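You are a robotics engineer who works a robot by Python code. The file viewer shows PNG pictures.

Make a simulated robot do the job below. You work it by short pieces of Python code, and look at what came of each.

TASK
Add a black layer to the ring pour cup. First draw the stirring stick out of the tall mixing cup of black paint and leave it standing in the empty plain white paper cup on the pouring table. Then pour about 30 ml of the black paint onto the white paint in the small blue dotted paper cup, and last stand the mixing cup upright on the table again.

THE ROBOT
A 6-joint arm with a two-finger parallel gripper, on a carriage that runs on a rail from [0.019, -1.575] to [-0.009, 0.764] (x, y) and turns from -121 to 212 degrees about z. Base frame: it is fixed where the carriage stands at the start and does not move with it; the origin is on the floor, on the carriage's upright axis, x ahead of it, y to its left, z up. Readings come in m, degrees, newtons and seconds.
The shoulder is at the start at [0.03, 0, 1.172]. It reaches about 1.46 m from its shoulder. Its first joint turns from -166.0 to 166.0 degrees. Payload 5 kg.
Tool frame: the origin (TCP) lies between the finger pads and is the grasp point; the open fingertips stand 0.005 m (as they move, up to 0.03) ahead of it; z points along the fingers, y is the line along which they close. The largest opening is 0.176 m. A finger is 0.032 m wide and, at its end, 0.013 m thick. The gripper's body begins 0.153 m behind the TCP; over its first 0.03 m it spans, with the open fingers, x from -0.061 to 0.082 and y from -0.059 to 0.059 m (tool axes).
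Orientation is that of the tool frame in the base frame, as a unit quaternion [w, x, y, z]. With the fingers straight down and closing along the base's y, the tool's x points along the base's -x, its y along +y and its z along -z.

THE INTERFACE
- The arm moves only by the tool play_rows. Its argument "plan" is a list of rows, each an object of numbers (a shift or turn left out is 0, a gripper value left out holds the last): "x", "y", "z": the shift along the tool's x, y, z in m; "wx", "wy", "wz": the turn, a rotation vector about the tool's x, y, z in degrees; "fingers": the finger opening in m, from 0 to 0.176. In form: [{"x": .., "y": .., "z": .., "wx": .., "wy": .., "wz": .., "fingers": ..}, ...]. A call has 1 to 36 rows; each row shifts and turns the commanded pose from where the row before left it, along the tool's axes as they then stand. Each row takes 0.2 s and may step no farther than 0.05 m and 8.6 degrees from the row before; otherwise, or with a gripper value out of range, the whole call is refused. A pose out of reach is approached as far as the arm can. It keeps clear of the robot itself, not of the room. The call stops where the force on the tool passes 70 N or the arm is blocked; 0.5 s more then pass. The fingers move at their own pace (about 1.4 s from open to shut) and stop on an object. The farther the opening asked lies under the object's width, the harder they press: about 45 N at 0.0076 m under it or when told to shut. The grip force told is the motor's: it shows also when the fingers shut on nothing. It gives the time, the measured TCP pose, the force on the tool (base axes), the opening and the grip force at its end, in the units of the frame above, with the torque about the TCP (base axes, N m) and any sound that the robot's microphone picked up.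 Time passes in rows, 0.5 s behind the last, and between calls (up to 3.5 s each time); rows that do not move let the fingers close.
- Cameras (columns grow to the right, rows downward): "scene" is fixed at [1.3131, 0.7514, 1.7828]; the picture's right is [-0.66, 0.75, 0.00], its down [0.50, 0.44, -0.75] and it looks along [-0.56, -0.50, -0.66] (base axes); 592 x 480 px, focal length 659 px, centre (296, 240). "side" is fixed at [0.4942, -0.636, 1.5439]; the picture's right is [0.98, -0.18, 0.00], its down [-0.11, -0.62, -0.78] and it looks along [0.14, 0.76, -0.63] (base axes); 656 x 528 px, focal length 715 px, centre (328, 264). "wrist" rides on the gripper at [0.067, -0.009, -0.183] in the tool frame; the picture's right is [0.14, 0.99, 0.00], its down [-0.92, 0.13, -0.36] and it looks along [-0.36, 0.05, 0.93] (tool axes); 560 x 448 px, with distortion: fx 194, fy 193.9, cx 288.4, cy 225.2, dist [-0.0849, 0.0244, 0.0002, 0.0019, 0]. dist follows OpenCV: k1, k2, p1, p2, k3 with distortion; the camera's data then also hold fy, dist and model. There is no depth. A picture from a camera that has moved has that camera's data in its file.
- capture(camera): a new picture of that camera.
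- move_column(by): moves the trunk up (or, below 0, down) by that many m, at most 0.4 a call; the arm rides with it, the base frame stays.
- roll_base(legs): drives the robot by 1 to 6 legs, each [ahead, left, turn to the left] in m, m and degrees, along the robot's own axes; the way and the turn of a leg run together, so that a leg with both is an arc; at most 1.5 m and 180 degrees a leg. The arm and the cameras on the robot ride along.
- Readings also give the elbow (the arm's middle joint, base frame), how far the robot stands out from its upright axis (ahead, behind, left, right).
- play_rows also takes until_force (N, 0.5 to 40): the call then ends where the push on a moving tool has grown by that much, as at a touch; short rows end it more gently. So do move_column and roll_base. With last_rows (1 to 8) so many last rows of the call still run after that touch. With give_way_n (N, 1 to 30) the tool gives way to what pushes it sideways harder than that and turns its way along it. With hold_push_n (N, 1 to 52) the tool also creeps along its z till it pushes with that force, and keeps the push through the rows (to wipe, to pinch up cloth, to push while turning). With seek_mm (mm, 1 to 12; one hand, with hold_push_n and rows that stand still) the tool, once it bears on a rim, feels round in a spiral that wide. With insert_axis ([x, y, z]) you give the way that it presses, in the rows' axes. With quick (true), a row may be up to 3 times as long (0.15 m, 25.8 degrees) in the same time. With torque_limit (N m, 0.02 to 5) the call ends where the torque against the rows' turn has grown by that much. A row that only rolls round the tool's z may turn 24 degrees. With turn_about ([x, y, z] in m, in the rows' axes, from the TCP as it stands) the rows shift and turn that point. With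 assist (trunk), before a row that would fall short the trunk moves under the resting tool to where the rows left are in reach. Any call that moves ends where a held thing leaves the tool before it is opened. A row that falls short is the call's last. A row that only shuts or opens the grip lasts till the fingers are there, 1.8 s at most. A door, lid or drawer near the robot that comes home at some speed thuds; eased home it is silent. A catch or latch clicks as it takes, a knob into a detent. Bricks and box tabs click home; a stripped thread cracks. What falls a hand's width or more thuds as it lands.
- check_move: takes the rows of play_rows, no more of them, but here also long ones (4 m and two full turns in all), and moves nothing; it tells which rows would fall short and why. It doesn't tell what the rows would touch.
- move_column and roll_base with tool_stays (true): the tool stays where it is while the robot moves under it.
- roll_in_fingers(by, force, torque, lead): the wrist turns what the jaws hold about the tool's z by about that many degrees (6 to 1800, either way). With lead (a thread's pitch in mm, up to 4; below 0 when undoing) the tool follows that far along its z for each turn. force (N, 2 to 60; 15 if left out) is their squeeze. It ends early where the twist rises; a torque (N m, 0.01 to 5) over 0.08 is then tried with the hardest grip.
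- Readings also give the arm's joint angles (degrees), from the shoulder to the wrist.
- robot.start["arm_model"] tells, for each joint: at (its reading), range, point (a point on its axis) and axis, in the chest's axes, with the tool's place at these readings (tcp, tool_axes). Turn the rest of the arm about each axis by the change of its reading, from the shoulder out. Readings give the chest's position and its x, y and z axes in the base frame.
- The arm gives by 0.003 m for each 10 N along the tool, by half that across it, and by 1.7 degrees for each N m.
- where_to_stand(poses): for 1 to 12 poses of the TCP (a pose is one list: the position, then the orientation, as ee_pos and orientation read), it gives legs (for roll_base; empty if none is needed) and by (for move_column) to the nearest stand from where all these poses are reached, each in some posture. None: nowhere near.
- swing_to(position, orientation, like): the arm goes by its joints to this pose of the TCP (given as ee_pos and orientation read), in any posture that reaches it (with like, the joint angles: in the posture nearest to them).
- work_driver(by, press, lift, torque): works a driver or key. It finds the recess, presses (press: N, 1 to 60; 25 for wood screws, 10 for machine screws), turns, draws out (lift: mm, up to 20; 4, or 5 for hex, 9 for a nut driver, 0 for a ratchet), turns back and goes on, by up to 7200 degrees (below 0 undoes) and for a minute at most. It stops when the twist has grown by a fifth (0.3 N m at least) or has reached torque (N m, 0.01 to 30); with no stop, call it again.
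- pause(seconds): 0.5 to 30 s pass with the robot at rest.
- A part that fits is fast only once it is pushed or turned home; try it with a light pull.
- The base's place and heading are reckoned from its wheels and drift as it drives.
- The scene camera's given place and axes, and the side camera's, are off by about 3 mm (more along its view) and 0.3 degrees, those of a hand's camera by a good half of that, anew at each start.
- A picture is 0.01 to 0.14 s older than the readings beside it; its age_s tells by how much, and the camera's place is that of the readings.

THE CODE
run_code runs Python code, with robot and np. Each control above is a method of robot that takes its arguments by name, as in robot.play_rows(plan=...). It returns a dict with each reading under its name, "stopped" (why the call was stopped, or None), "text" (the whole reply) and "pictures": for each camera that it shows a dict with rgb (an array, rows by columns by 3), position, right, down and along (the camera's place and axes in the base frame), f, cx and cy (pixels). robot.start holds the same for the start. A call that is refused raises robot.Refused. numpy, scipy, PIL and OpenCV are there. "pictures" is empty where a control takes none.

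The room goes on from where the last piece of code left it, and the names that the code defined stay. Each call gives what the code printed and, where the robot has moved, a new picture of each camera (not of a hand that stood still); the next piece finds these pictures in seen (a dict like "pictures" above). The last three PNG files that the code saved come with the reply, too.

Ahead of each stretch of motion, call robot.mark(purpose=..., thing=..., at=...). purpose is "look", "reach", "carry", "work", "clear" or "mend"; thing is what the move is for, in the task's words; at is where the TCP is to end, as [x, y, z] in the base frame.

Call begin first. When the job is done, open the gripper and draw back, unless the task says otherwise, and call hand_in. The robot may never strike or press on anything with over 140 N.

Request:
begin()

```text
The code runs in /workdir/runs/start0.
time_s: 0.0
ee_pos: [0.7207, -0.3304, 1.1184]
orientation: [0.001, 0.0, 1.0, 0.001]
ft_force: [-0.4, -0.7, -0.3]
ft_torque: [0.01, 0.0, -0.02]
grip_width: 0.1762
grasp_force: 0.0
joint angles: [25.7, 30.5, 0.0, 97.9, 0.0, 51.5, -25.7]
elbow: [0.3633, -0.1599, 1.7102]
trunk travel left (down, up): [-0.139, 0.211]
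robot x, y, heading: [-0.0056, -0.0003, -0.1]
stands out: [0.789, 0.247, 0.996, 1.807]
chest position: [0.0, -0.0014, 1.1711]
chest axes: [[1.0, 0.0, 0.0], [0.0, 1.0, 0.0], [0.0, 0.0, 1.0]]
at 0 s; pictures: scene, wrist, side
```

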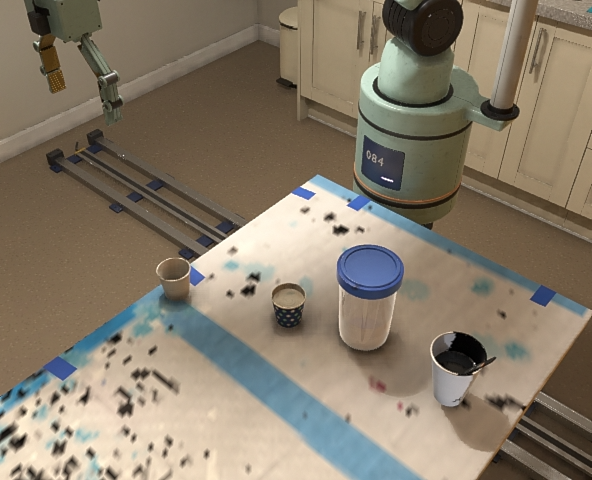

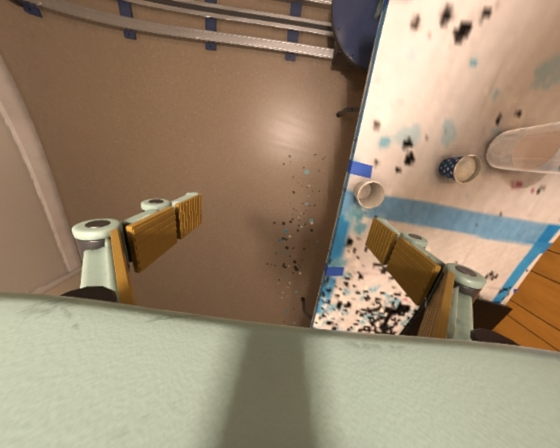

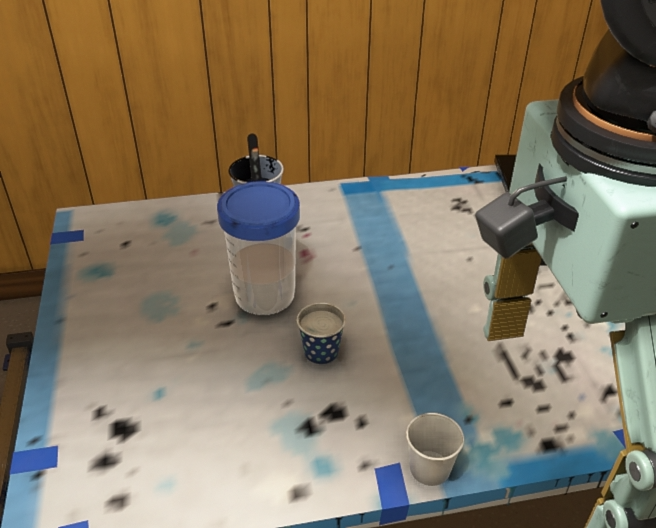

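```python
import numpy as np, cv2
from PIL import Image
s=robot.start
print(s.keys())
print(s['arm_model'])
for k,p in s['pictures'].items():
    print(k,{a:(b if a!='rgb' else b.shape) for a,b in p.items()})
def crop(p,box,sc,name):
    im=Image.fromarray(p['rgb'].astype(np.uint8)).crop(box)
    im=im.resize((im.width*sc,im.height*sc),Image.BICUBIC); im.save(name)
P=s['pictures']
crop(P['scene'],(410,310,520,420),8,'a.png')
crop(P['side'],(200,120,360,380),4,'b.png')
crop(P['scene'],(140,230,330,350),5,'c.png')
```

```text
dict_keys(['stopped', 'text', 'time_s', 'ee_pos', 'orientation', 'ft_force', 'ft_torque', 'grip_width', 'grasp_force', 'joint angles', 'elbow', 'trunk travel left (down, up)', 'robot x, y, heading', 'stands out', 'chest position', 'chest axes', 'pictures', 'arm_model'])
{'at': [25.66, 30.53, 0.0, 97.93, 0.0, 51.54, -25.66], 'range': [[-164.0, 164.0], [-84.0, 118.0], [0.0, 0.0], [2.0, 147.0], [-164.0, 164.0], [-115.0, 115.0], [-172.0, 172.0]], 'point': [[0.03, 0.0, -0.178], [0.03, 0.0, 0.0], [0.1192, -0.0429, 0.1679], [0.3624, -0.1597, 0.5367], [0.4939, -0.2228, 0.4783], [0.7197, -0.3313, 0.2794], [0.7197, -0.3313, 0.2094]], 'axis': [[0.0, 0.0, -1.0], [0.433, 0.9014, 0.0], [0.0, 0.0, 0.0], [0.433, 0.9014, 0.0], [0.7059, -0.3391, -0.6219], [0.433, 0.9014, -0.0001], [0.0, -0.0001, -1.0]], 'slides': [False, False, False, False, False, False, False], 'tcp': [0.7197, -0.3313, -0.0536], 'tool_axes': [[-1.0, 0.0, 0.0], [0.0, 1.0, -0.0001], [0.0, -0.0001, -1.0]]}
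scene {'position': array([1.3131, 0.7514, 1.7828]), 'right': array([-0.662 ,  0.7495,  0.    ]), 'down': array([ 0.4958,  0.4378, -0.75  ]), 'along': array([-0.5622, -0.4965, -0.6614]), 'f': 659.4, 'cx': 296.0, 'cy': 240.0, 'age_s': 0.023, 'rgb': (480, 592, 3)}
wrist {'position': array([ 0.6544, -0.3406,  1.3031]), 'right': array([-0.1372,  0.9905, -0.0012]), 'down': array([0.9236, 0.1284, 0.3612]), 'along': array([ 0.3579,  0.0485, -0.9325]), 'f': 194.0, 'cx': 288.4, 'cy': 225.2, 'fy': 193.9, 'dist': array([-0.0849,  0.0244,  0.0002,  0.0019,  0.    ]), 'model': 'radial', 'age_s': 0.016, 'rgb': (448, 560, 3)}
side {'position': array([ 0.4942, -0.636 ,  1.5439]), 'right': array([ 0.9842, -0.1772,  0.    ]), 'down': array([-0.1119, -0.6216, -0.7753]), 'along': array([ 0.1374,  0.763 , -0.6316]), 'f': 714.6, 'cx': 328.0, 'cy': 264.0, 'age_s': 0.014, 'rgb': (528, 656, 3)}
at 0 s; pictures: a.png, b.png, c.png
```

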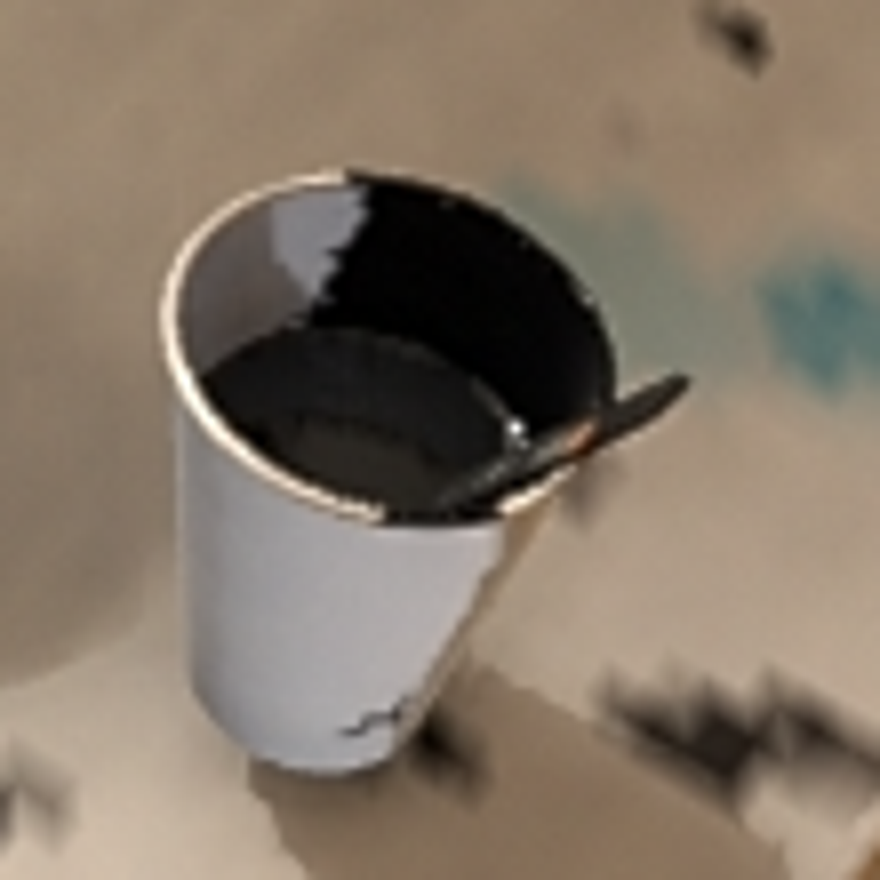

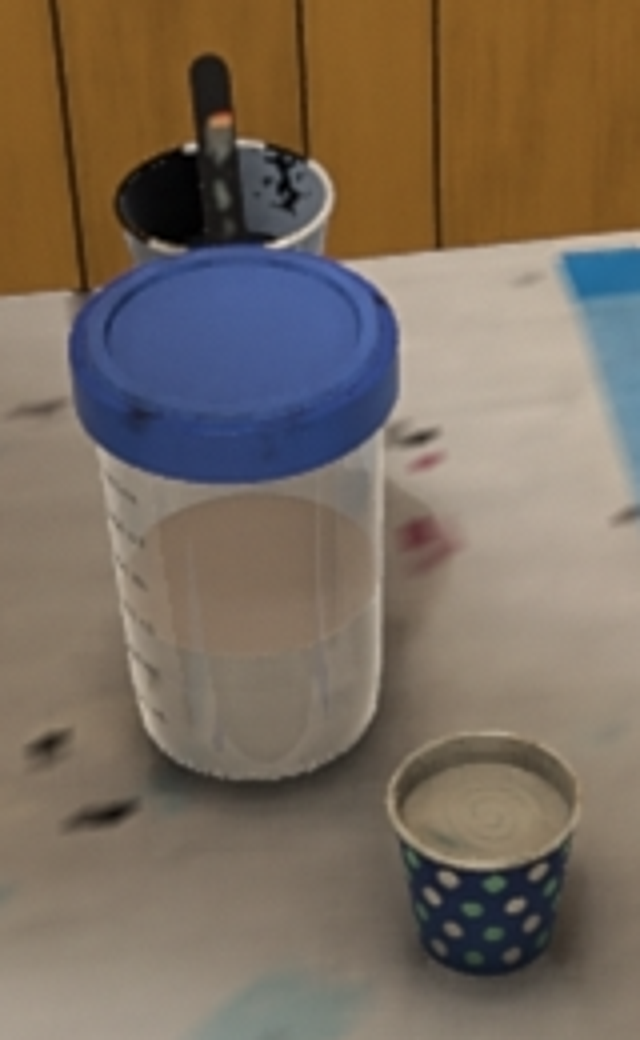

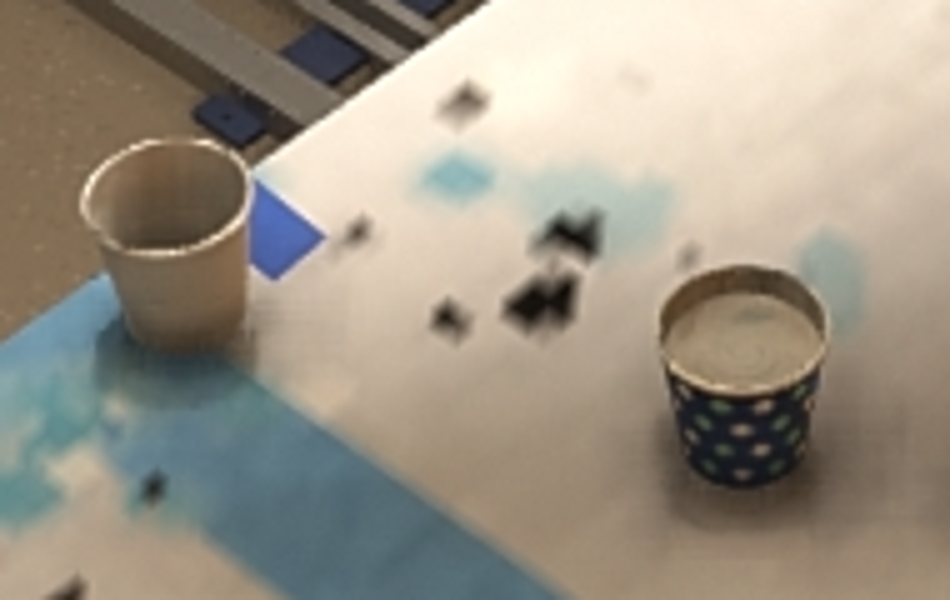

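```python
def avgcap(cam,n=6):
    ims=[]
    for i in range(n):
        r=robot.capture(camera=cam); p=r['pictures'][cam]; ims.append(p['rgb'].astype(float))
    p=dict(p); p['rgb']=np.mean(ims,0); return p
def ray(p,u,v):
    if 'dist' in p:
        K=np.array([[p['f'],0,p['cx']],[0,p['fy'],p['cy']],[0,0,1]])
        x,y=cv2.undistortPointsIter(np.array([[[u,v]]],float),K,np.array(p['dist']),None,None,(3,100,1e-9))[0,0]
    else: x,y=(u-p['cx'])/p['f'],(v-p['cy'])/p['f']
    d=x*p['right']+y*p['down']+p['along']; return np.array(p['position']),d/np.linalg.norm(d)
def proj(p,X):
    X=np.atleast_2d(X)-p['position']; c=np.stack([X@p['right'],X@p['down'],X@p['along']],1)
    if 'dist' in p:
        K=np.array([[p['f'],0,p['cx']],[0,p['fy'],p['cy']],[0,0,1]])
        return cv2.projectPoints(c,np.zeros(3),np.zeros(3),K,np.array(p['dist']))[0][:,0]
    return c[:,:2]/c[:,2:]*p['f']+[p['cx'],p['cy']]
def tri(*obs):
    A=np.zeros((3,3));b=np.zeros(3);R=[]
    for p,u,v in obs:
        o,d=ray(p,u,v);M=np.eye(3)-np.outer(d,d);A+=M;b+=M@o;R.append((o,M))
    X=np.linalg.solve(A,b);return X.round(4),[round(float(np.linalg.norm(M@(X-o))),4) for o,M in R]
def onz(p,u,v,z):
    o,d=ray(p,u,v);return o+d*(z-o[2])/d[2]
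r=robot.capture(camera='scene');print(r['text'])
A0={c:avgcap(c) for c in ['scene','side','wrist']}
sc,sd,wr=A0['scene'],A0['side'],A0['wrist']
print('white rim',tri((sc,173.6,269.3),(sd,435,435),(wr,370,194)))
print('blue rim',tri((sc,289,296),(sd,321,320),(wr,467,168)))
print('mix rim',tri((sc,458.6,353.6),(sd,256.3,169)))
print('stick tip',tri((sc,496,357.2),(sd,252.3,133.5)))
print('jar lid',tri((sc,370,266.5),(sd,258.5,204)))
print('spot',tri((sc,248.5,290.5),(sd,334,411)))
print('spot',tri((sc,341,230),(sd,124,428)))
print('tape',tri((sc,205,277.3),(sd,401,462)))
crop(sd,(215,120,300,200),10,'a.png')
crop(sd,(285,290,360,375),10,'b.png')
crop(sd,(390,400,480,495),9,'c.png')
print(robot.capture(camera='scene')['text'])
```

```text
taken
white rim (array([ 0.7274, -0.1125,  0.8093]), [0.0009, 0.0043, 0.0039])
blue rim (array([0.6222, 0.1231, 0.8073]), [0.0007, 0.0025, 0.0018])
mix rim (array([0.5648, 0.4765, 0.8614]), [0.002, 0.002])
stick tip (array([0.5644, 0.539 , 0.9009]), [0.0002, 0.0002])
jar lid (array([0.5507, 0.2646, 0.9298]), [0.0016, 0.0016])
spot (array([0.6207, 0.0041, 0.7425]), [0.0028, 0.0028])
spot (array([0.3274, 0.0278, 0.7421]), [0.001, 0.001])
tape (array([ 0.6773, -0.0943,  0.7539]), [0.0122, 0.0122])
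taken
at 0 s; pictures: a.png, b.png, c.png
```

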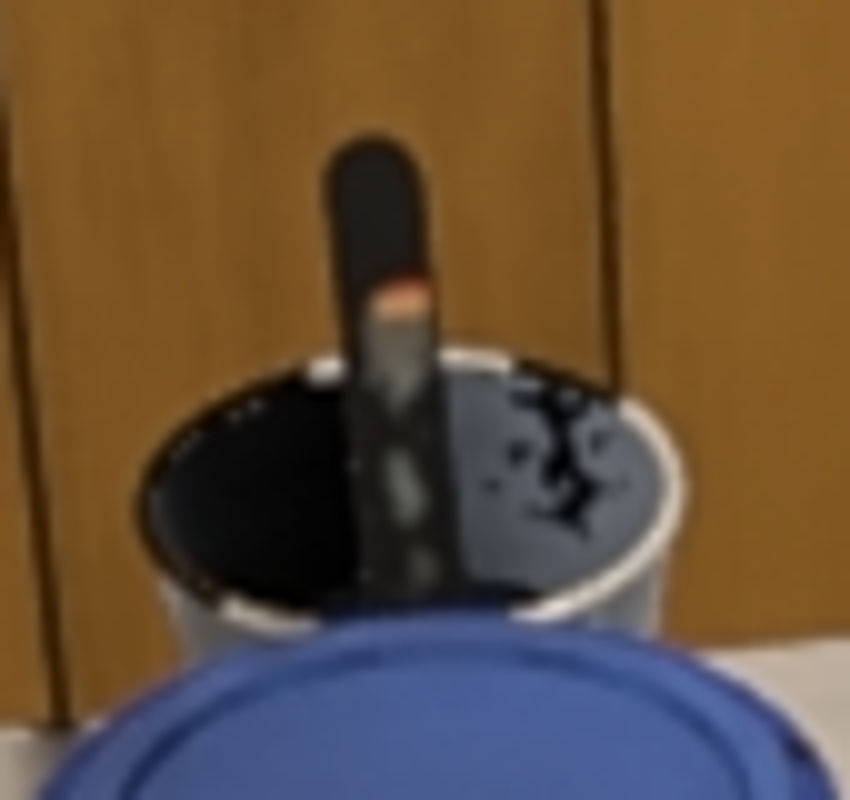

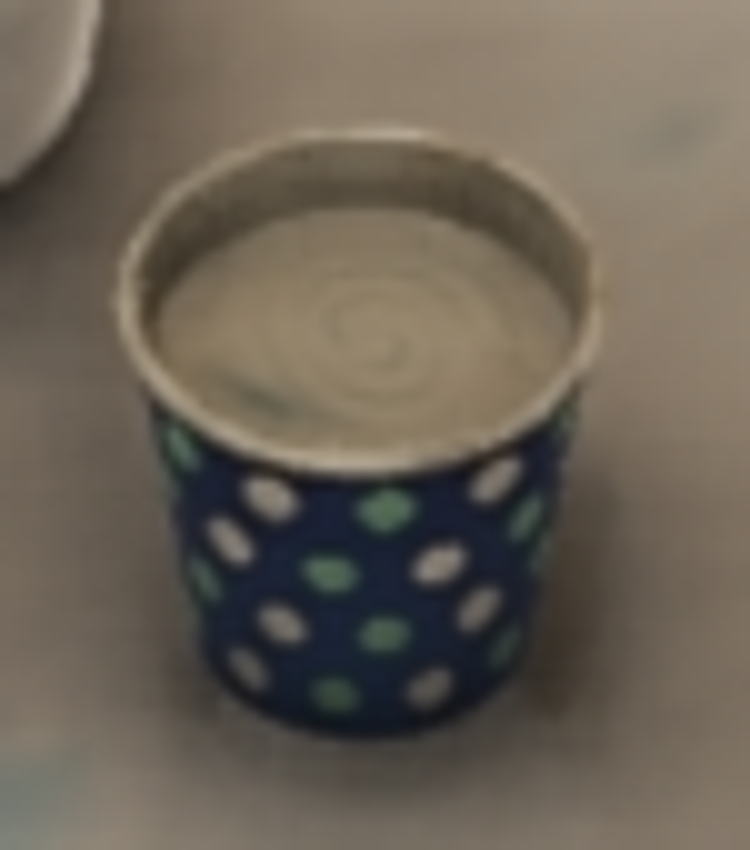

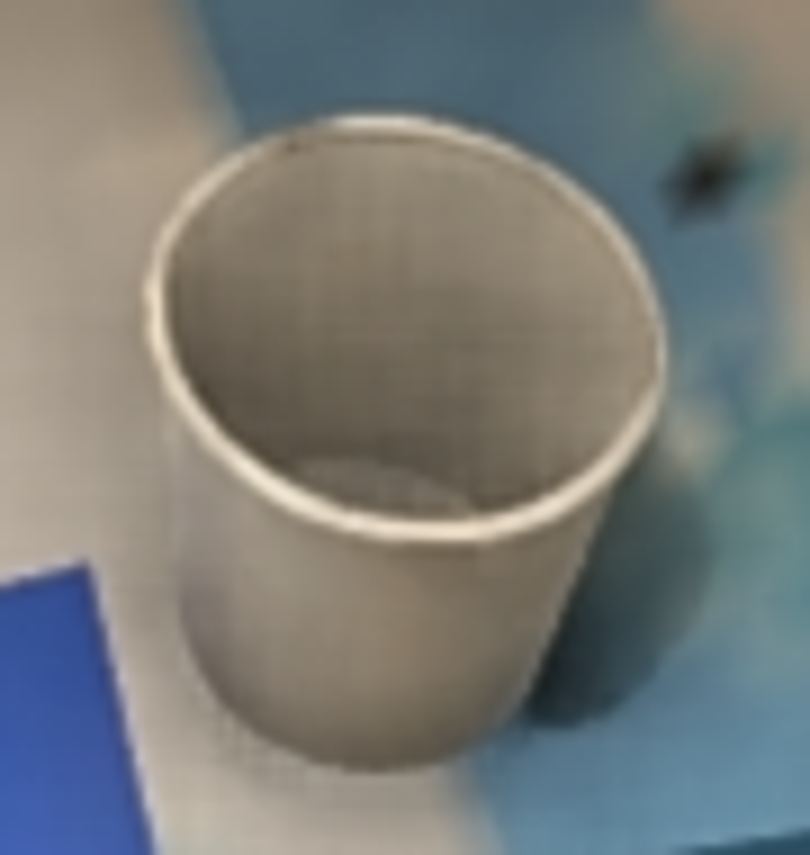

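```python
from scipy.optimize import least_squares
def cp(pts,off,s): return np.array(pts,float)/s+off
def circ(c,r,n=180):
    t=np.linspace(0,2*np.pi,n);return np.array(c)+r*np.stack([np.cos(t),np.sin(t),0*t],1)
def res_c(p,pts,c,r):
    return [np.linalg.norm((onz(p,u,v,c[2])-c)[:2])-r for u,v in pts]
def fitc(obs,x0):
    f=lambda x: np.concatenate([res_c(p,pts,x[:3],x[3]) for p,pts in obs])
    o=least_squares(f,x0,x_scale=0.01);return o.x.round(4),np.std(o.fun).round(5)
def fitz(p,pts,z,x0):
    f=lambda x: res_c(p,pts,np.r_[x[:2],z],x[2])
    o=least_squares(f,x0,x_scale=0.01);return o.x.round(4),np.std(o.fun).round(5)
b_sd=cp([(125,300),(160,215),(250,152),(370,135),(480,158),(565,225),(594,300),(560,390),(470,448),(360,465),(240,442),(155,378)],(285,290),10)
b_sc=cp([(661,330),(680,290),(745,267),(800,283),(828,328),(805,372),(745,393),(685,374)],(140,230),5)
w_sd=cp([(155,300),(185,210),(270,143),(380,122),(490,143),(600,220),(662,350),(625,450),(540,513),(440,532),(330,513),(220,445)],(390,400),9)
w_sc=cp([(85,205),(110,163),(175,141),(230,155),(252,190),(225,232),(160,252),(105,240)],(140,230),5)
m_sc=cp([(168,310),(200,230),(270,188),(340,177),(450,198),(525,240),(590,298),(612,380),(545,488),(440,520),(360,510),(260,465),(190,390)],(410,310),8)
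m_sd=cp([(145,505),(180,440),(245,405),(325,372),(470,360),(560,380),(635,410),(678,485),(640,555),(540,612),(290,625),(230,608),(170,565)],(215,120),10)
for n,a,b,x0 in [('blue',b_sc,b_sd,[.62,.12,.807,.035]),('white',w_sc,w_sd,[.727,-.11,.81,.035]),('mix',m_sc,m_sd,[.565,.476,.86,.045])]:
    x,e=fitc([(sc,a),(sd,b)],x0);print(n,x,e,fitz(sc,a,x[2],x[[0,1,3]]),fitz(sd,b,x[2],x[[0,1,3]]))
crop(sc,(262,272,316,336),14,'a.png')
crop(wr,(340,120,560,230),5,'b.png')
crop(sc,(420,320,505,415),10,'c.png')
```

```text
blue [0.6219 0.1241 0.8091 0.035 ] 0.00131 (array([0.6237, 0.1232, 0.0346]), np.float64(0.0005)) (array([0.6206, 0.1248, 0.0352]), np.float64(0.00045))
white [ 0.727  -0.1101  0.8104  0.0348] 0.00129 (array([ 0.7287, -0.1112,  0.0346]), np.float64(0.00048)) (array([ 0.7256, -0.1095,  0.0349]), np.float64(0.00022))
mix [0.5646 0.4759 0.8617 0.0477] 0.00144 (array([0.5661, 0.4751, 0.0479]), np.float64(0.00062)) (array([0.5631, 0.4769, 0.0473]), np.float64(0.00074))
at 0 s; pictures: a.png, b.png, c.png
```

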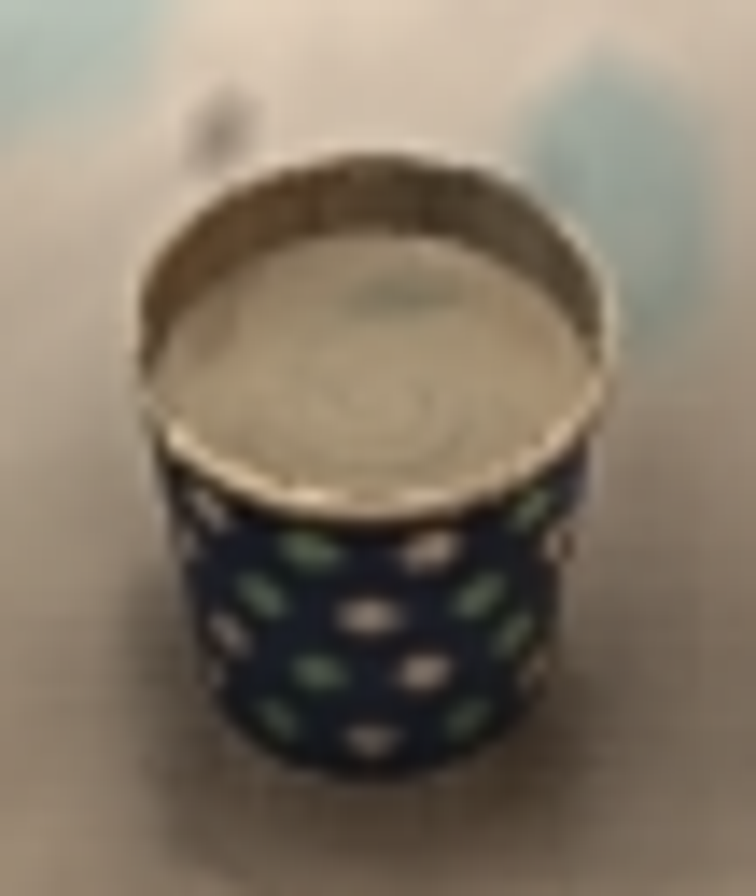

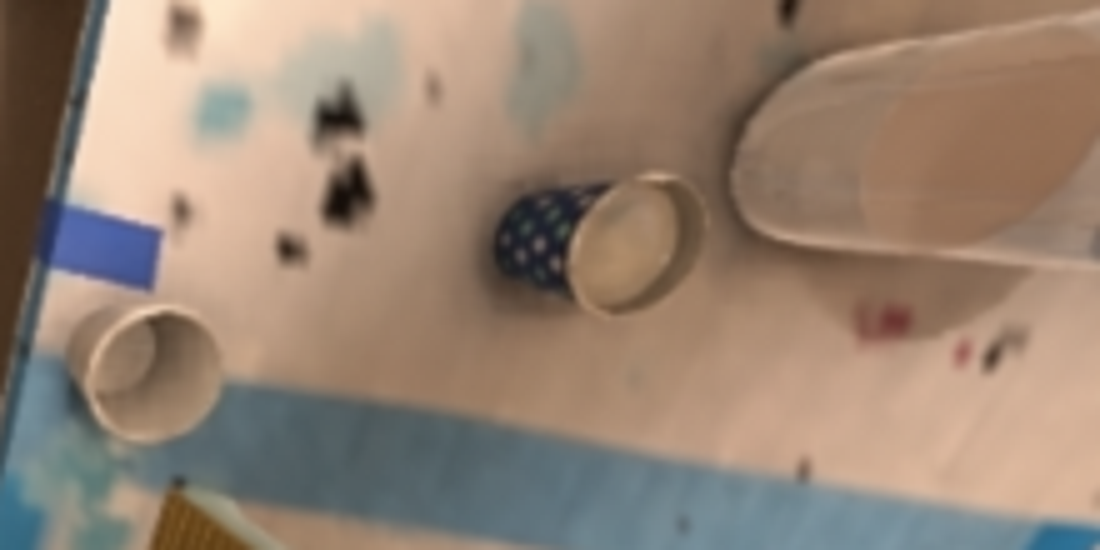

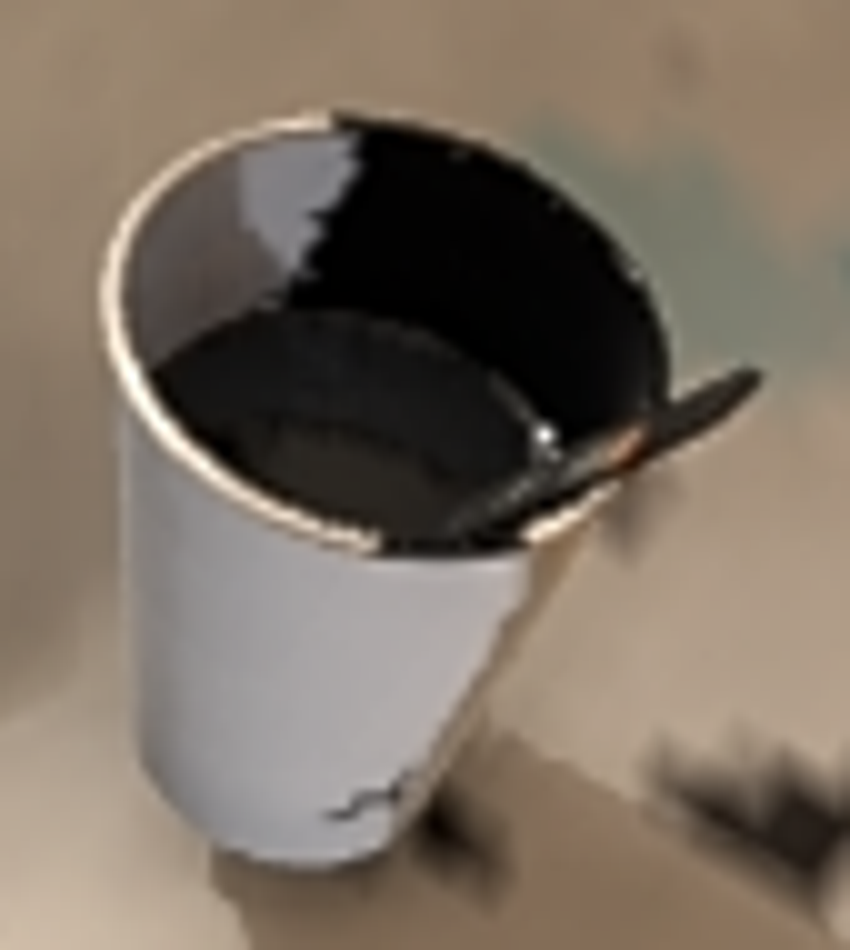

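```python
def fitax(p,pts,xy,x0):
    f=lambda x: res_c(p,pts,np.r_[xy,x[0]],x[1])
    o=least_squares(f,x0,x_scale=0.01);return o.x.round(4),np.std(o.fun).round(5)
def r_at(p,pts,xy,z): return np.round(res_c(p,pts,np.r_[xy,z],0),4)
mb=cp([(142,765),(170,815),(225,852),(305,868),(365,857),(392,838)],(420,320),10)
print('mix base',fitax(sc,mb,[.5661,.4751],[.742,.03]),r_at(sc,mb,[.5661,.4751],.742))
ms=cp([(155,372),(210,330),(280,311),(340,310),(420,328),(490,370),(530,412)],(420,320),10)
print('mix surf',fitax(sc,ms,[.5661,.4751],[.82,.04]))
for z in [.81,.815,.82,.825]: print(z,r_at(sc,ms,[.5661,.4751],z))
bb=cp([(205,660),(240,703),(300,731),(365,738),(440,725),(500,690),(522,655)],(285,290),10)
print('blue base',fitax(sd,bb,[.6206,.1248],[.742,.03]),r_at(sd,bb,[.6206,.1248],.742))
bs=cp([(160,305),(200,255),(270,217),(365,203),(450,214),(530,260),(570,315)],(285,290),10)
print('blue surf',fitax(sd,bs,[.6206,.1248],[.79,.03]))
for z in [.79,.793,.796]: print(z,r_at(sd,bs,[.6206,.1248],z))
wb=cp([(182,620),(215,700),(290,755),(380,771),(460,755),(520,705)],(390,400),9)
print('white base',fitax(sd,wb,[.7256,-.1095],[.742,.03]),r_at(sd,wb,[.7256,-.1095],.742))
print('table',[onz(sc,u,v,.742).round(3) for u,v in [(318,175),(590,310),(480,478),(0,393)]],[onz(sd,u,v,.742).round(3) for u,v in [(57,208),(495,166),(300,527),(610,470)]])
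jl=cp([(70,350),(100,290),(160,257),(240,245),(330,262),(398,335),(350,400),(240,430),(120,405)],(200,120),4)
print('jar',fitz(sd,jl,.93,[.55,.26,.06]))
# stick line
print(tri((sc,420+62.5,320+44.5),(sd,215+40.0,120+29.8)))
for z in [.90,.88,.86,.84]:
    print(z,proj(sd,[[.563,.539-(.901-z)*.5,z]]),proj(sc,[[.566,.539-(.901-z)*.5,z]]))
crop(sc,(455,345,505,385),20,'a.png')
crop(sd,(235,128,275,188),16,'b.png')
im=(np.clip(sc['rgb']/255,0,1)**0.5*255);crop({'rgb':im},(455,345,505,385),20,'c.png')
```

```text
mix base (array([0.7365, 0.0267]), np.float64(0.00024)) [0.0285 0.0304 0.0307 0.0302 0.0298 0.0288]
mix surf (array([0.8195, 0.039 ]), np.float64(0.00028))
0.81 [0.0424 0.0445 0.0459 0.0468 0.0476 0.0465 0.0451]
0.815 [0.0405 0.0414 0.042  0.0426 0.0433 0.0426 0.0418]
0.82 [0.039  0.0385 0.0381 0.0384 0.039  0.0388 0.0387]
0.825 [0.0378 0.0359 0.0344 0.0341 0.0347 0.0351 0.0358]
blue base (array([0.7414, 0.0262]), np.float64(0.00019)) [0.0262 0.0267 0.0267 0.0265 0.0267 0.0269 0.0263]
blue surf (array([0.7984, 0.0319]), np.float64(0.00024))
0.79 [0.0356 0.0383 0.0403 0.0408 0.0406 0.0381 0.0355]
0.793 [0.0339 0.0358 0.0372 0.0376 0.0376 0.0357 0.0341]
0.796 [0.0325 0.0335 0.0342 0.0344 0.0346 0.0336 0.033 ]
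white base (array([0.741 , 0.0262]), np.float64(0.0003)) [0.0264 0.0271 0.0271 0.0265 0.0264 0.0262]
table [array([ 0.191, -0.16 ,  0.742]), array([0.183, 0.589, 0.742]), array([0.679, 0.607, 0.742]), array([ 1.126, -0.16 ,  0.742])] [array([0.175, 0.599, 0.742]), array([1.079, 0.596, 0.742]), array([ 0.545, -0.163,  0.742]), array([ 0.957, -0.154,  0.742])]
jar (array([0.5499, 0.2676, 0.0619]), np.float64(0.00095))
(array([0.568 , 0.5234, 0.8737]), [0.0022, 0.0022])
0.9 [[251.54103081 134.09713139]] [[495.08526648 357.94958028]]
0.88 [[252.79263383 146.37412899]] [[487.4915879  362.25733352]]
0.86 [[254.03476763 158.55824282]] [[480.13901312 366.42831304]]
0.84 [[255.26753927 170.65052301]] [[473.01623878 370.46893102]]
at 0 s; pictures: a.png, b.png, c.png
```

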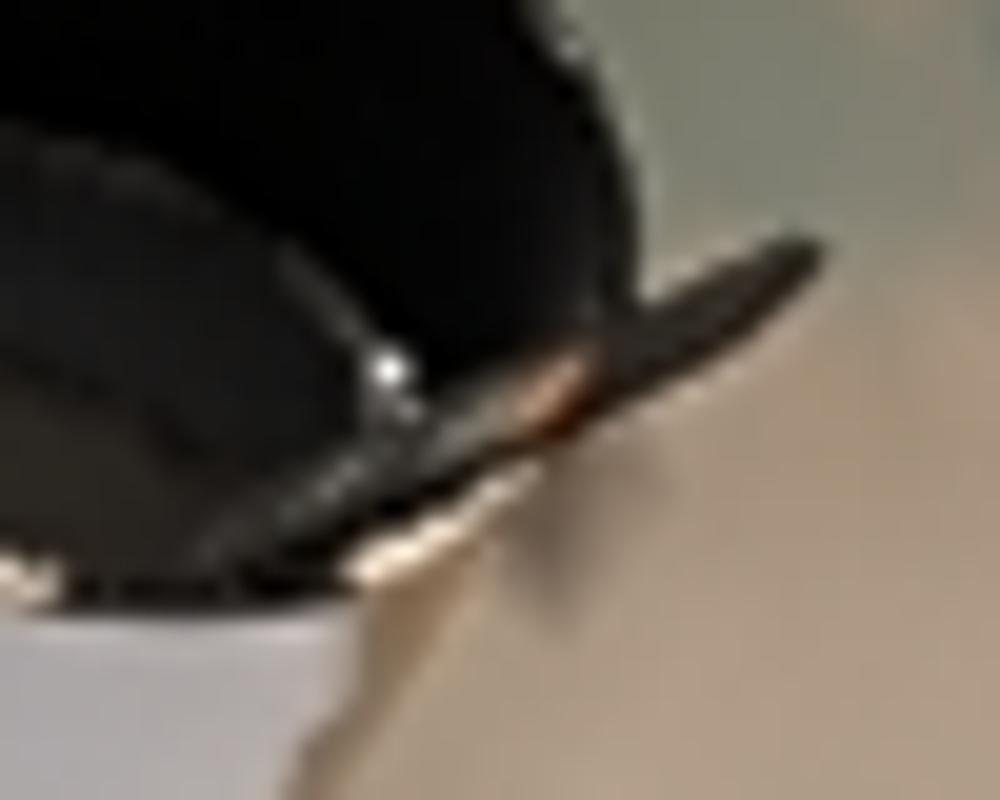

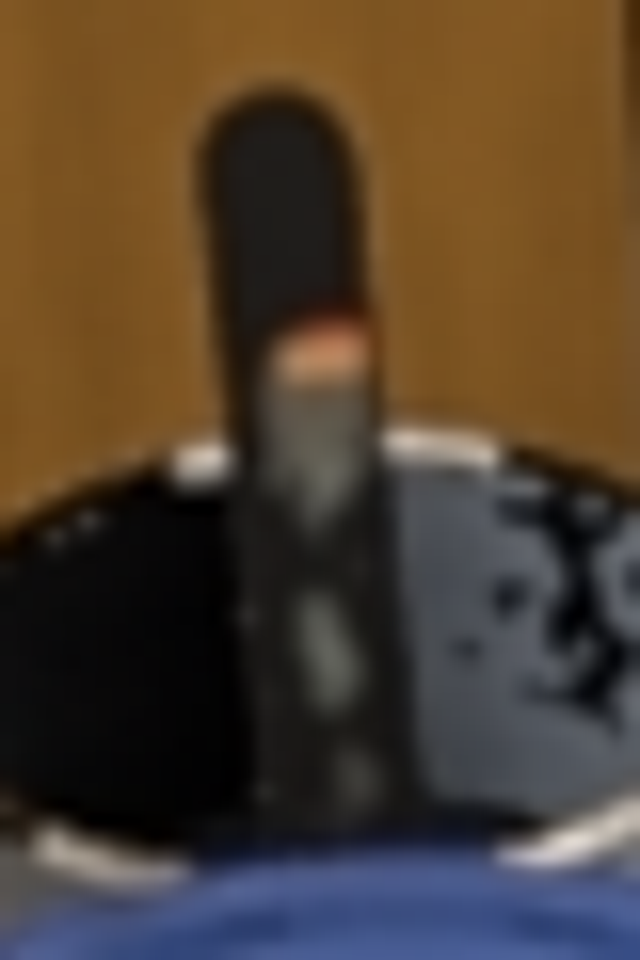

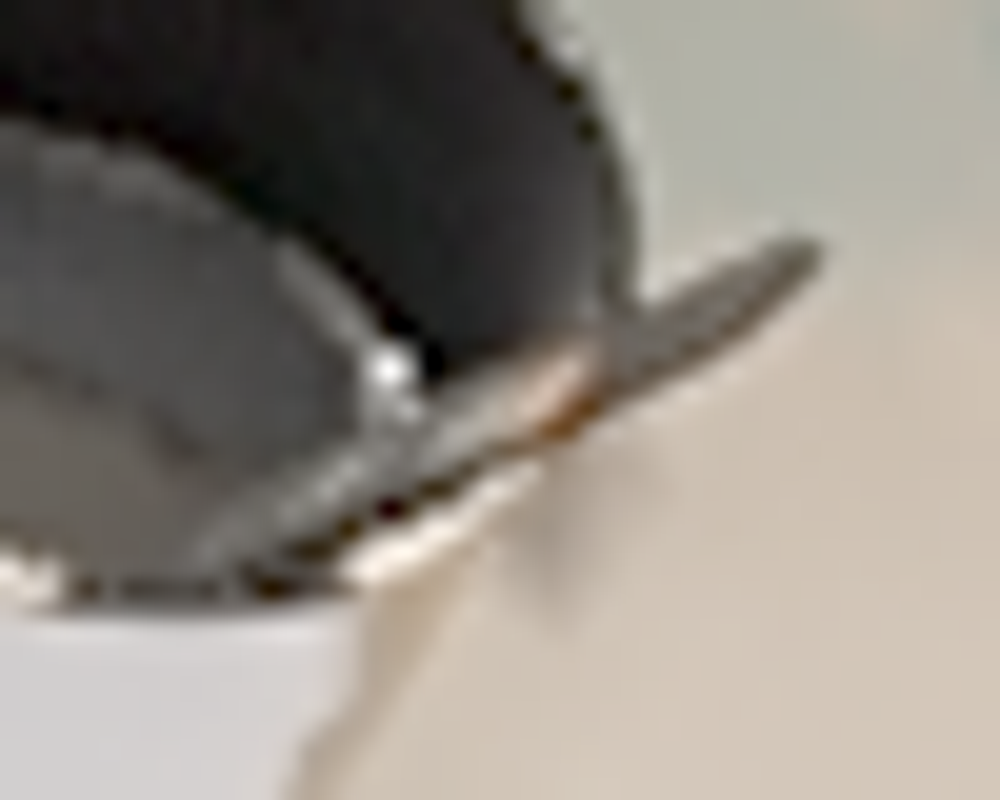

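```python
from scipy.spatial.transform import Rotation as Ro, Slerp
am=s['arm_model']; chest=np.array(s['chest position'])
q0=np.array(am['at']); PT=np.array(am['point']); AX=np.array(am['axis']); RG=np.array(am['range'])
idx=[0,1,3,4,5,6]
def fk(q,ch=None,full=False):
    ch=chest if ch is None else ch
    R=np.eye(3);t=np.zeros(3);pts=[]
    for i in range(7):
        pts.append(R@PT[i]+t+ch)
        if i==2: continue
        Ri=Ro.from_rotvec(AX[i]/np.linalg.norm(AX[i])*np.radians(q[i]-q0[i])).as_matrix()
        t=t+R@(PT[i]-Ri@PT[i]);R=R@Ri
    p=R@np.array(am['tcp'])+t+ch;Rt=R@np.array(am['tool_axes']).T
    return (p,Rt,np.array(pts)) if full else (p,Rt)
def ik(p,R,qi,ch=None):
    def f(x):
        q=np.zeros(7);q[idx]=x;pp,RR=fk(q,ch)
        return np.r_[(pp-p),0.3*Ro.from_matrix(RR@R.T).as_rotvec()]
    o=least_squares(f,np.array(qi)[idx],method='lm');q=np.zeros(7);q[idx]=o.x;return q,np.linalg.norm(o.fun)
def Q2R(q): return Ro.from_quat([q[1],q[2],q[3],q[0]]).as_matrix()
def R2Q(R): x=Ro.from_matrix(R).as_quat();return [x[3],x[0],x[1],x[2]]
def rot(ax,deg): ax=np.array(ax,float);return Ro.from_rotvec(ax/np.linalg.norm(ax)*np.radians(deg)).as_matrix()
X,Y,Z=np.eye(3)
Rdown=np.diag([-1.,1,-1])
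def Rside(psi,pitch,top):
    R=rot(Z,psi)@rot(Y,-(90-pitch))@Rdown
    return R@rot(Z,180) if top else R
print('wall',onz(sd,20,300,0),onz(sd,2,303,0))
np.set_printoptions(suppress=True,precision=4,linewidth=160)
print('stick',ik(np.array([.565,.539,.90]),rot(X,-30)@Rdown,[-45,30,0,98,0,50,45]))
for top in [False,True]:
  for psi in [0,15]:
    q=np.array([-60,30,0,130,60,-50,-50+(180 if top else 0)],float)
    print('top',top,'psi',psi)
    for p,ps,t in [([.565,.476,.81],psi,0),([.565,.476,1.0],psi,0),([.66,.35,1.04],15,0),([.69,.2,1.04],15,0),([.67,.05,.95],20,0),([.65,.03,.86],20,20),([.645,.05,.83],20,52)]:
        R=rot(rot(Z,ps)@X,-t)@Rside(ps,30,top);q,e=ik(np.array(p),R,q);print(p,t,q.round(0),round(e,4),fk(q,full=True)[2][5].round(2))
crop(sd,(456,0,656,528),2,'a.png');crop(sc,(0,0,150,140),6,'b.png');crop(wr,(0,100,560,360),2,'c.png')
```

```text
wall [-0.17901133  1.22420926  0.        ] [-0.23363089  1.21947212  0.        ]
stick (array([-52.8761,  53.6392,   0.    ,  86.3962, -19.2907,  65.9427,  64.8716]), np.float64(5.846331474414267e-16))
top False psi 0
[0.565, 0.476, 0.81] 0 [-63.  61.   0. 131.  57. -66.  12.] 0.0 [0.28 0.48 0.98]
[0.565, 0.476, 1.0] 0 [-63.  41.   0. 135.  65. -58.  -4.] 0.0 [0.28 0.48 1.17]
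[0.66, 0.35, 1.04] 0 [-38.  35.   0. 146.  23. -61.   0.] 0.0 [0.38 0.28 1.21]
[0.69, 0.2, 1.04] 0 [-18.  35.   0. 151.   3. -66.   0.] 0.0 [0.41 0.13 1.21]
[0.67, 0.05, 0.95] 0 [  7.  49.   0. 155. -24. -81. -11.] 0.0 [ 0.4  -0.05  1.12]
[0.65, 0.03, 0.86] 20 [   2.   66.    0.  156.  -10. -103.  -30.] 0.0 [ 0.36 -0.02  1.02]
[0.645, 0.05, 0.83] 52 [ -14.   78.    0.  153.   21. -120.  -39.] 0.0 [0.33 0.07 0.93]
top False psi 15
[0.565, 0.476, 0.81] 0 [-58.  62.   0. 138.  37. -75.  14.] 0.0 [0.29 0.4  0.98]
[0.565, 0.476, 1.0] 0 [-58.  40.   0. 142.  42. -62.   2.] 0.0 [0.29 0.4  1.17]
[0.66, 0.35, 1.04] 0 [-38.  35.   0. 146.  23. -61.   0.] 0.0 [0.38 0.28 1.21]
[0.69, 0.2, 1.04] 0 [-18.  35.   0. 151.   3. -66.   0.] 0.0 [0.41 0.13 1.21]
[0.67, 0.05, 0.95] 0 [  7.  49.   0. 155. -24. -81. -11.] 0.0 [ 0.4  -0.05  1.12]
[0.65, 0.03, 0.86] 20 [   2.   66.    0.  156.  -10. -103.  -30.] 0.0 [ 0.36 -0.02  1.02]
[0.645, 0.05, 0.83] 52 [ -14.   78.    0.  153.   21. -120.  -39.] 0.0 [0.33 0.07 0.93]
top True psi 0
[0.565, 0.476, 0.81] 0 [-63.  61.   0. 131.  57. -66. 192.] 0.0 [0.28 0.48 0.98]
[0.565, 0.476, 1.0] 0 [-63.  41.   0. 135.  65. -58. 176.] 0.0 [0.28 0.48 1.17]
[0.66, 0.35, 1.04] 0 [-38.  35.   0. 146.  23. -61. 180.] 0.0 [0.38 0.28 1.21]
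[0.69, 0.2, 1.04] 0 [-18.  35.   0. 151.   3. -66. 180.] 0.0 [0.41 0.13 1.21]
[0.67, 0.05, 0.95] 0 [  7.  49.   0. 155. -24. -81. 169.] 0.0 [ 0.4  -0.05  1.12]
[0.65, 0.03, 0.86] 20 [   2.   66.    0.  156.  -10. -103.  150.] 0.0 [ 0.36 -0.02  1.02]
[0.645, 0.05, 0.83] 52 [ -14.   78.    0.  153.   21. -120.  141.] 0.0 [0.33 0.07 0.93]
top True psi 15
[0.565, 0.476, 0.81] 0 [-58.  62.   0. 138.  37. -75. 194.] 0.0 [0.29 0.4  0.98]
[0.565, 0.476, 1.0] 0 [-58.  40.   0. 142.  42. -62. 182.] 0.0 [0.29 0.4  1.17]
[0.66, 0.35, 1.04] 0 [-38.  35.   0. 146.  23. -61. 180.] 0.0 [0.38 0.28 1.21]
[0.69, 0.2, 1.04] 0 [-18.  35.   0. 151.   3. -66. 180.] 0.0 [0.41 0.13 1.21]
[0.67, 0.05, 0.95] 0 [  7.  49.   0. 155. -24. -81. 169.] 0.0 [ 0.4  -0.05  1.12]
[0.65, 0.03, 0.86] 20 [   2.   66.    0.  156.  -10. -103.  150.] 0.0 [ 0.36 -0.02  1.02]
[0.645, 0.05, 0.83] 52 [ -14.   78.    0.  153.   21. -120.  141.] 0.0 [0.33 0.07 0.93]
at 0 s; pictures: a.png, b.png, c.png
```

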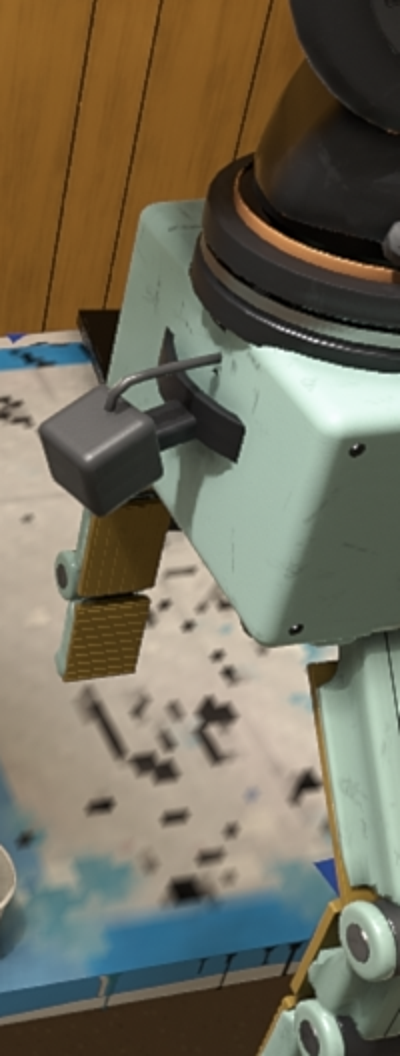

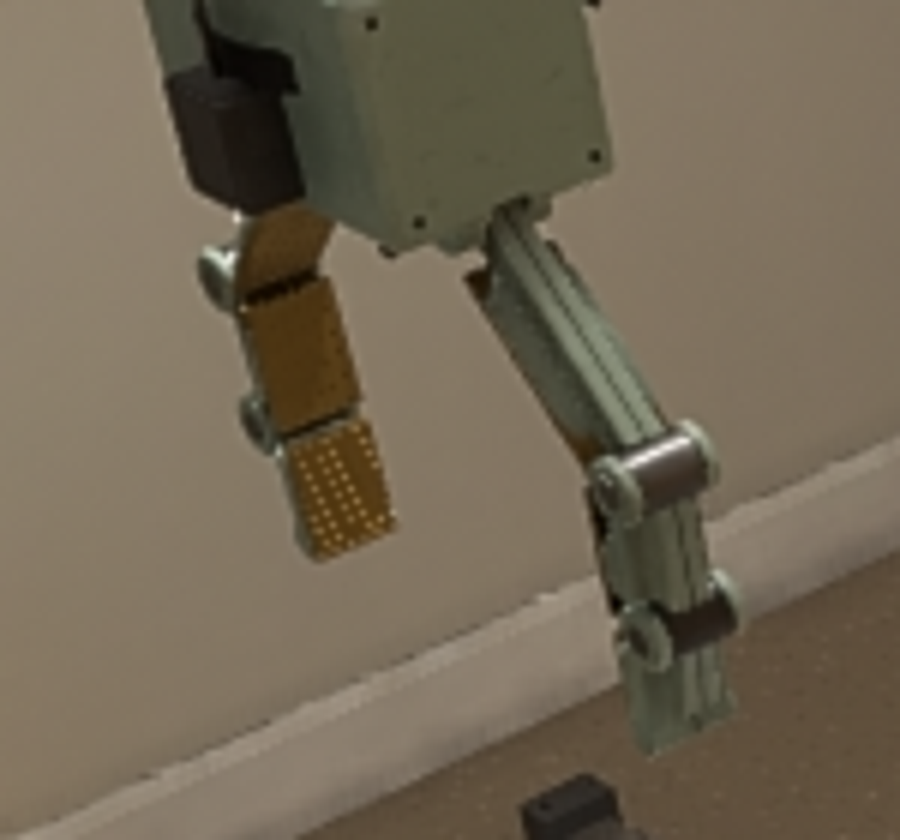

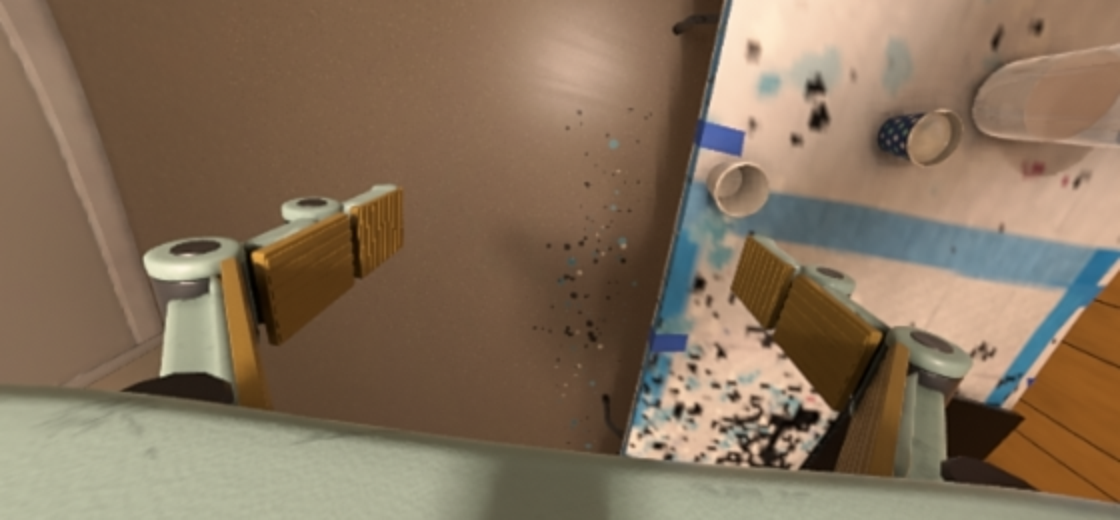

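```python
OFF={'scene':np.array([-.0016,.0009,0]),'side':np.array([.0014,-.0008,0]),'wrist':np.zeros(3)}
def cor(p,c): p=dict(p);p['position']=np.array(p['position'])+OFF[c];return p
scc,sdc=cor(sc,'scene'),cor(sd,'side')
def overlay(p,box,scale,curves,name,gamma=1.0):
    im=(np.clip(p['rgb']/255.,0,1)**gamma*255).astype(np.uint8)
    im=np.array(Image.fromarray(im).crop(box).resize(((box[2]-box[0])*scale,(box[3]-box[1])*scale),Image.BICUBIC))
    cols=[(255,0,0),(0,255,0),(0,200,255),(255,255,0),(255,0,255)]
    for i,c in enumerate(curves):
        uv=(proj(p,c)-box[:2])*scale
        for u,v in uv:
            if abs(u)<1e4 and abs(v)<1e4: cv2.circle(im,(int(round(u)),int(round(v))),1,cols[i%5],-1)
    Image.fromarray(im).save(name)
def stick_outline(tip,ax,wd,L=.18,w=.018):
    pts=[]
    for t in np.linspace(-np.pi/2,np.pi/2,15):
        pts.append(tip-ax*w/2+w/2*(np.cos(t)*ax+np.sin(t)*wd));pts.append(tip-ax*(L-w/2)+w/2*(-np.cos(t)*ax+np.sin(t)*wd))
    for l in np.linspace(w/2,L-w/2,60):
        pts+= [tip-ax*l+wd*w/2,tip-ax*l-wd*w/2]
    return np.array(pts)
print(tri((scc,455+800/20,345+262/20),(sdc,235+275/16,128+88/16)))
tip=tri((scc,455+800/20,345+262/20),(sdc,235+275/16,128+88/16))[0]
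MIX=np.array([.5646,.4759])
az=np.degrees(np.arctan2(tip[1]-MIX[1],tip[0]-MIX[0]));print(az)
Rz=rot(Z,az-90);ax=Rz@rot(X,-30)@Z;wd=Rz@X
o=stick_outline(tip,ax,wd);print(tip-.18*ax)
overlay(scc,(440,335,505,400),14,[o,circ([*MIX,.8617],.0477)],'a.png',.6)
overlay(sdc,(220,125,290,195),12,[o,circ([*MIX,.8617],.0477)],'b.png',.6)
for z in [.8,.9,1.0]: print('mast',onz(sc,500,110,z),onz(sc,415,85,z))
for cy in [-.25,-.35]:
    ch=chest+[0.004,cy,0];print(cy)
    q=np.array([-60,50,0,110,-110,66,10],float)
    for p,ps,t in [([.47,.476,.865],0,0),([.565,.476,.81],0,0),([.565,.476,1.0],0,0),([.66,.35,1.04],5,0),([.69,.2,1.04],10,0),([.67,.05,.95],15,0),([.65,.03,.86],15,20),([.641,.052,.83],15,52)]:
        R=rot(rot(Z,ps)@X,-t)@Rside(ps,30,True);q,e=ik(np.array(p),R,q,ch);print(p,t,q.round(0),round(e,4),fk(q,ch,full=True)[2][[3,5]].round(2).tolist())
    print('white',ik(np.array([.825,-.11,.885]),rot(Z,-90)@rot(X,-40)@Rdown,[-15,40,0,80,0,80,90],ch))
```

```text
(array([0.5655, 0.5394, 0.9004]), [0.0004, 0.0004])
89.18798820317919
[0.5642 0.4494 0.7445]
mast [-0.3418  0.0798  0.8   ] [-0.304  -0.1889  0.8   ]
mast [-0.1735  0.1481  0.9   ] [-0.1395 -0.0933  0.9   ]
mast [-0.0051  0.2165  1.    ] [0.025  0.0024 1.    ]
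-0.25
[0.47, 0.476, 0.865] 0 [-79.  58.   0. 107. -92.  58. -17.] 0.0 [[0.15, 0.31, 1.47], [0.18, 0.48, 1.03]]
[0.565, 0.476, 0.81] 0 [-72.  64.   0. 101. -99.  56. -17.] 0.0 [[0.22, 0.32, 1.42], [0.28, 0.48, 0.98]]
[0.565, 0.476, 1.0] 0 [-72.  49.   0. 105. -92.  55. -31.] 0.0 [[0.2, 0.24, 1.57], [0.28, 0.48, 1.17]]
[0.66, 0.35, 1.04] 0 [ -60.   41.    0.  118. -113.   50.  -22.] 0.0 [[0.27, 0.15, 1.63], [0.37, 0.32, 1.21]]
[0.69, 0.2, 1.04] 0 [ -47.   37.    0.  134. -139.   53.   -7.] 0.0 [[0.32, 0.06, 1.66], [0.41, 0.15, 1.21]]
[0.67, 0.05, 0.95] 0 [ -32.   47.    0.  149. -164.   75.    5.] 0.0 [[0.46, 0.02, 1.58], [0.39, -0.02, 1.12]]
[0.65, 0.03, 0.86] 20 [ -39.   60.    0.  147. -149.   84.   -8.] 0.0 [[0.49, 0.12, 1.46], [0.36, 0.01, 1.02]]
[0.641, 0.052, 0.83] 52 [ -50.   67.    0.  137. -124.   85.  -35.] 0.0 [[0.43, 0.22, 1.38], [0.33, 0.1, 0.93]]
white (array([-8.0059, 66.4469,  0.    , 60.8671,  5.1459, 92.4026, 96.3618]), np.float64(3.7873538334344467e-16))
-0.35
[0.47, 0.476, 0.865] 0 [-80.  62.   0.  92. -85.  59. -30.] 0.0 [[0.14, 0.23, 1.44], [0.18, 0.48, 1.03]]
[0.565, 0.476, 0.81] 0 [-74.  67.   0.  87. -90.  56. -30.] 0.0 [[0.21, 0.24, 1.38], [0.28, 0.48, 0.98]]
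[0.565, 0.476, 1.0] 0 [-74.  54.   0.  90. -83.  57. -42.] 0.0 [[0.19, 0.18, 1.52], [0.28, 0.48, 1.17]]
[0.66, 0.35, 1.04] 0 [ -63.   45.    0.  106. -102.   49.  -33.] 0.0 [[0.25, 0.09, 1.6], [0.37, 0.32, 1.21]]
[0.69, 0.2, 1.04] 0 [ -53.   39.    0.  124. -128.   49.  -15.] 0.0 [[0.3, 0.01, 1.64], [0.41, 0.15, 1.21]]
[0.67, 0.05, 0.95] 0 [ -42.   46.    0.  141. -154.   67.    4.] 0.0 [[0.4, -0.01, 1.59], [0.39, -0.02, 1.12]]
[0.65, 0.03, 0.86] 20 [ -48.   58.    0.  139. -140.   74.  -11.] 0.0 [[0.42, 0.08, 1.48], [0.36, 0.01, 1.02]]
[0.641, 0.052, 0.83] 52 [ -57.   65.    0.  128. -117.   78.  -43.] 0.0 [[0.37, 0.16, 1.4], [0.33, 0.1, 0.93]]
white (array([-13.5037,  68.3234,   0.    ,  56.1489,   8.6666,  94.6872, 101.1335]), np.float64(3.548299889986891e-16))
at 0 s; pictures: a.png, b.png
```

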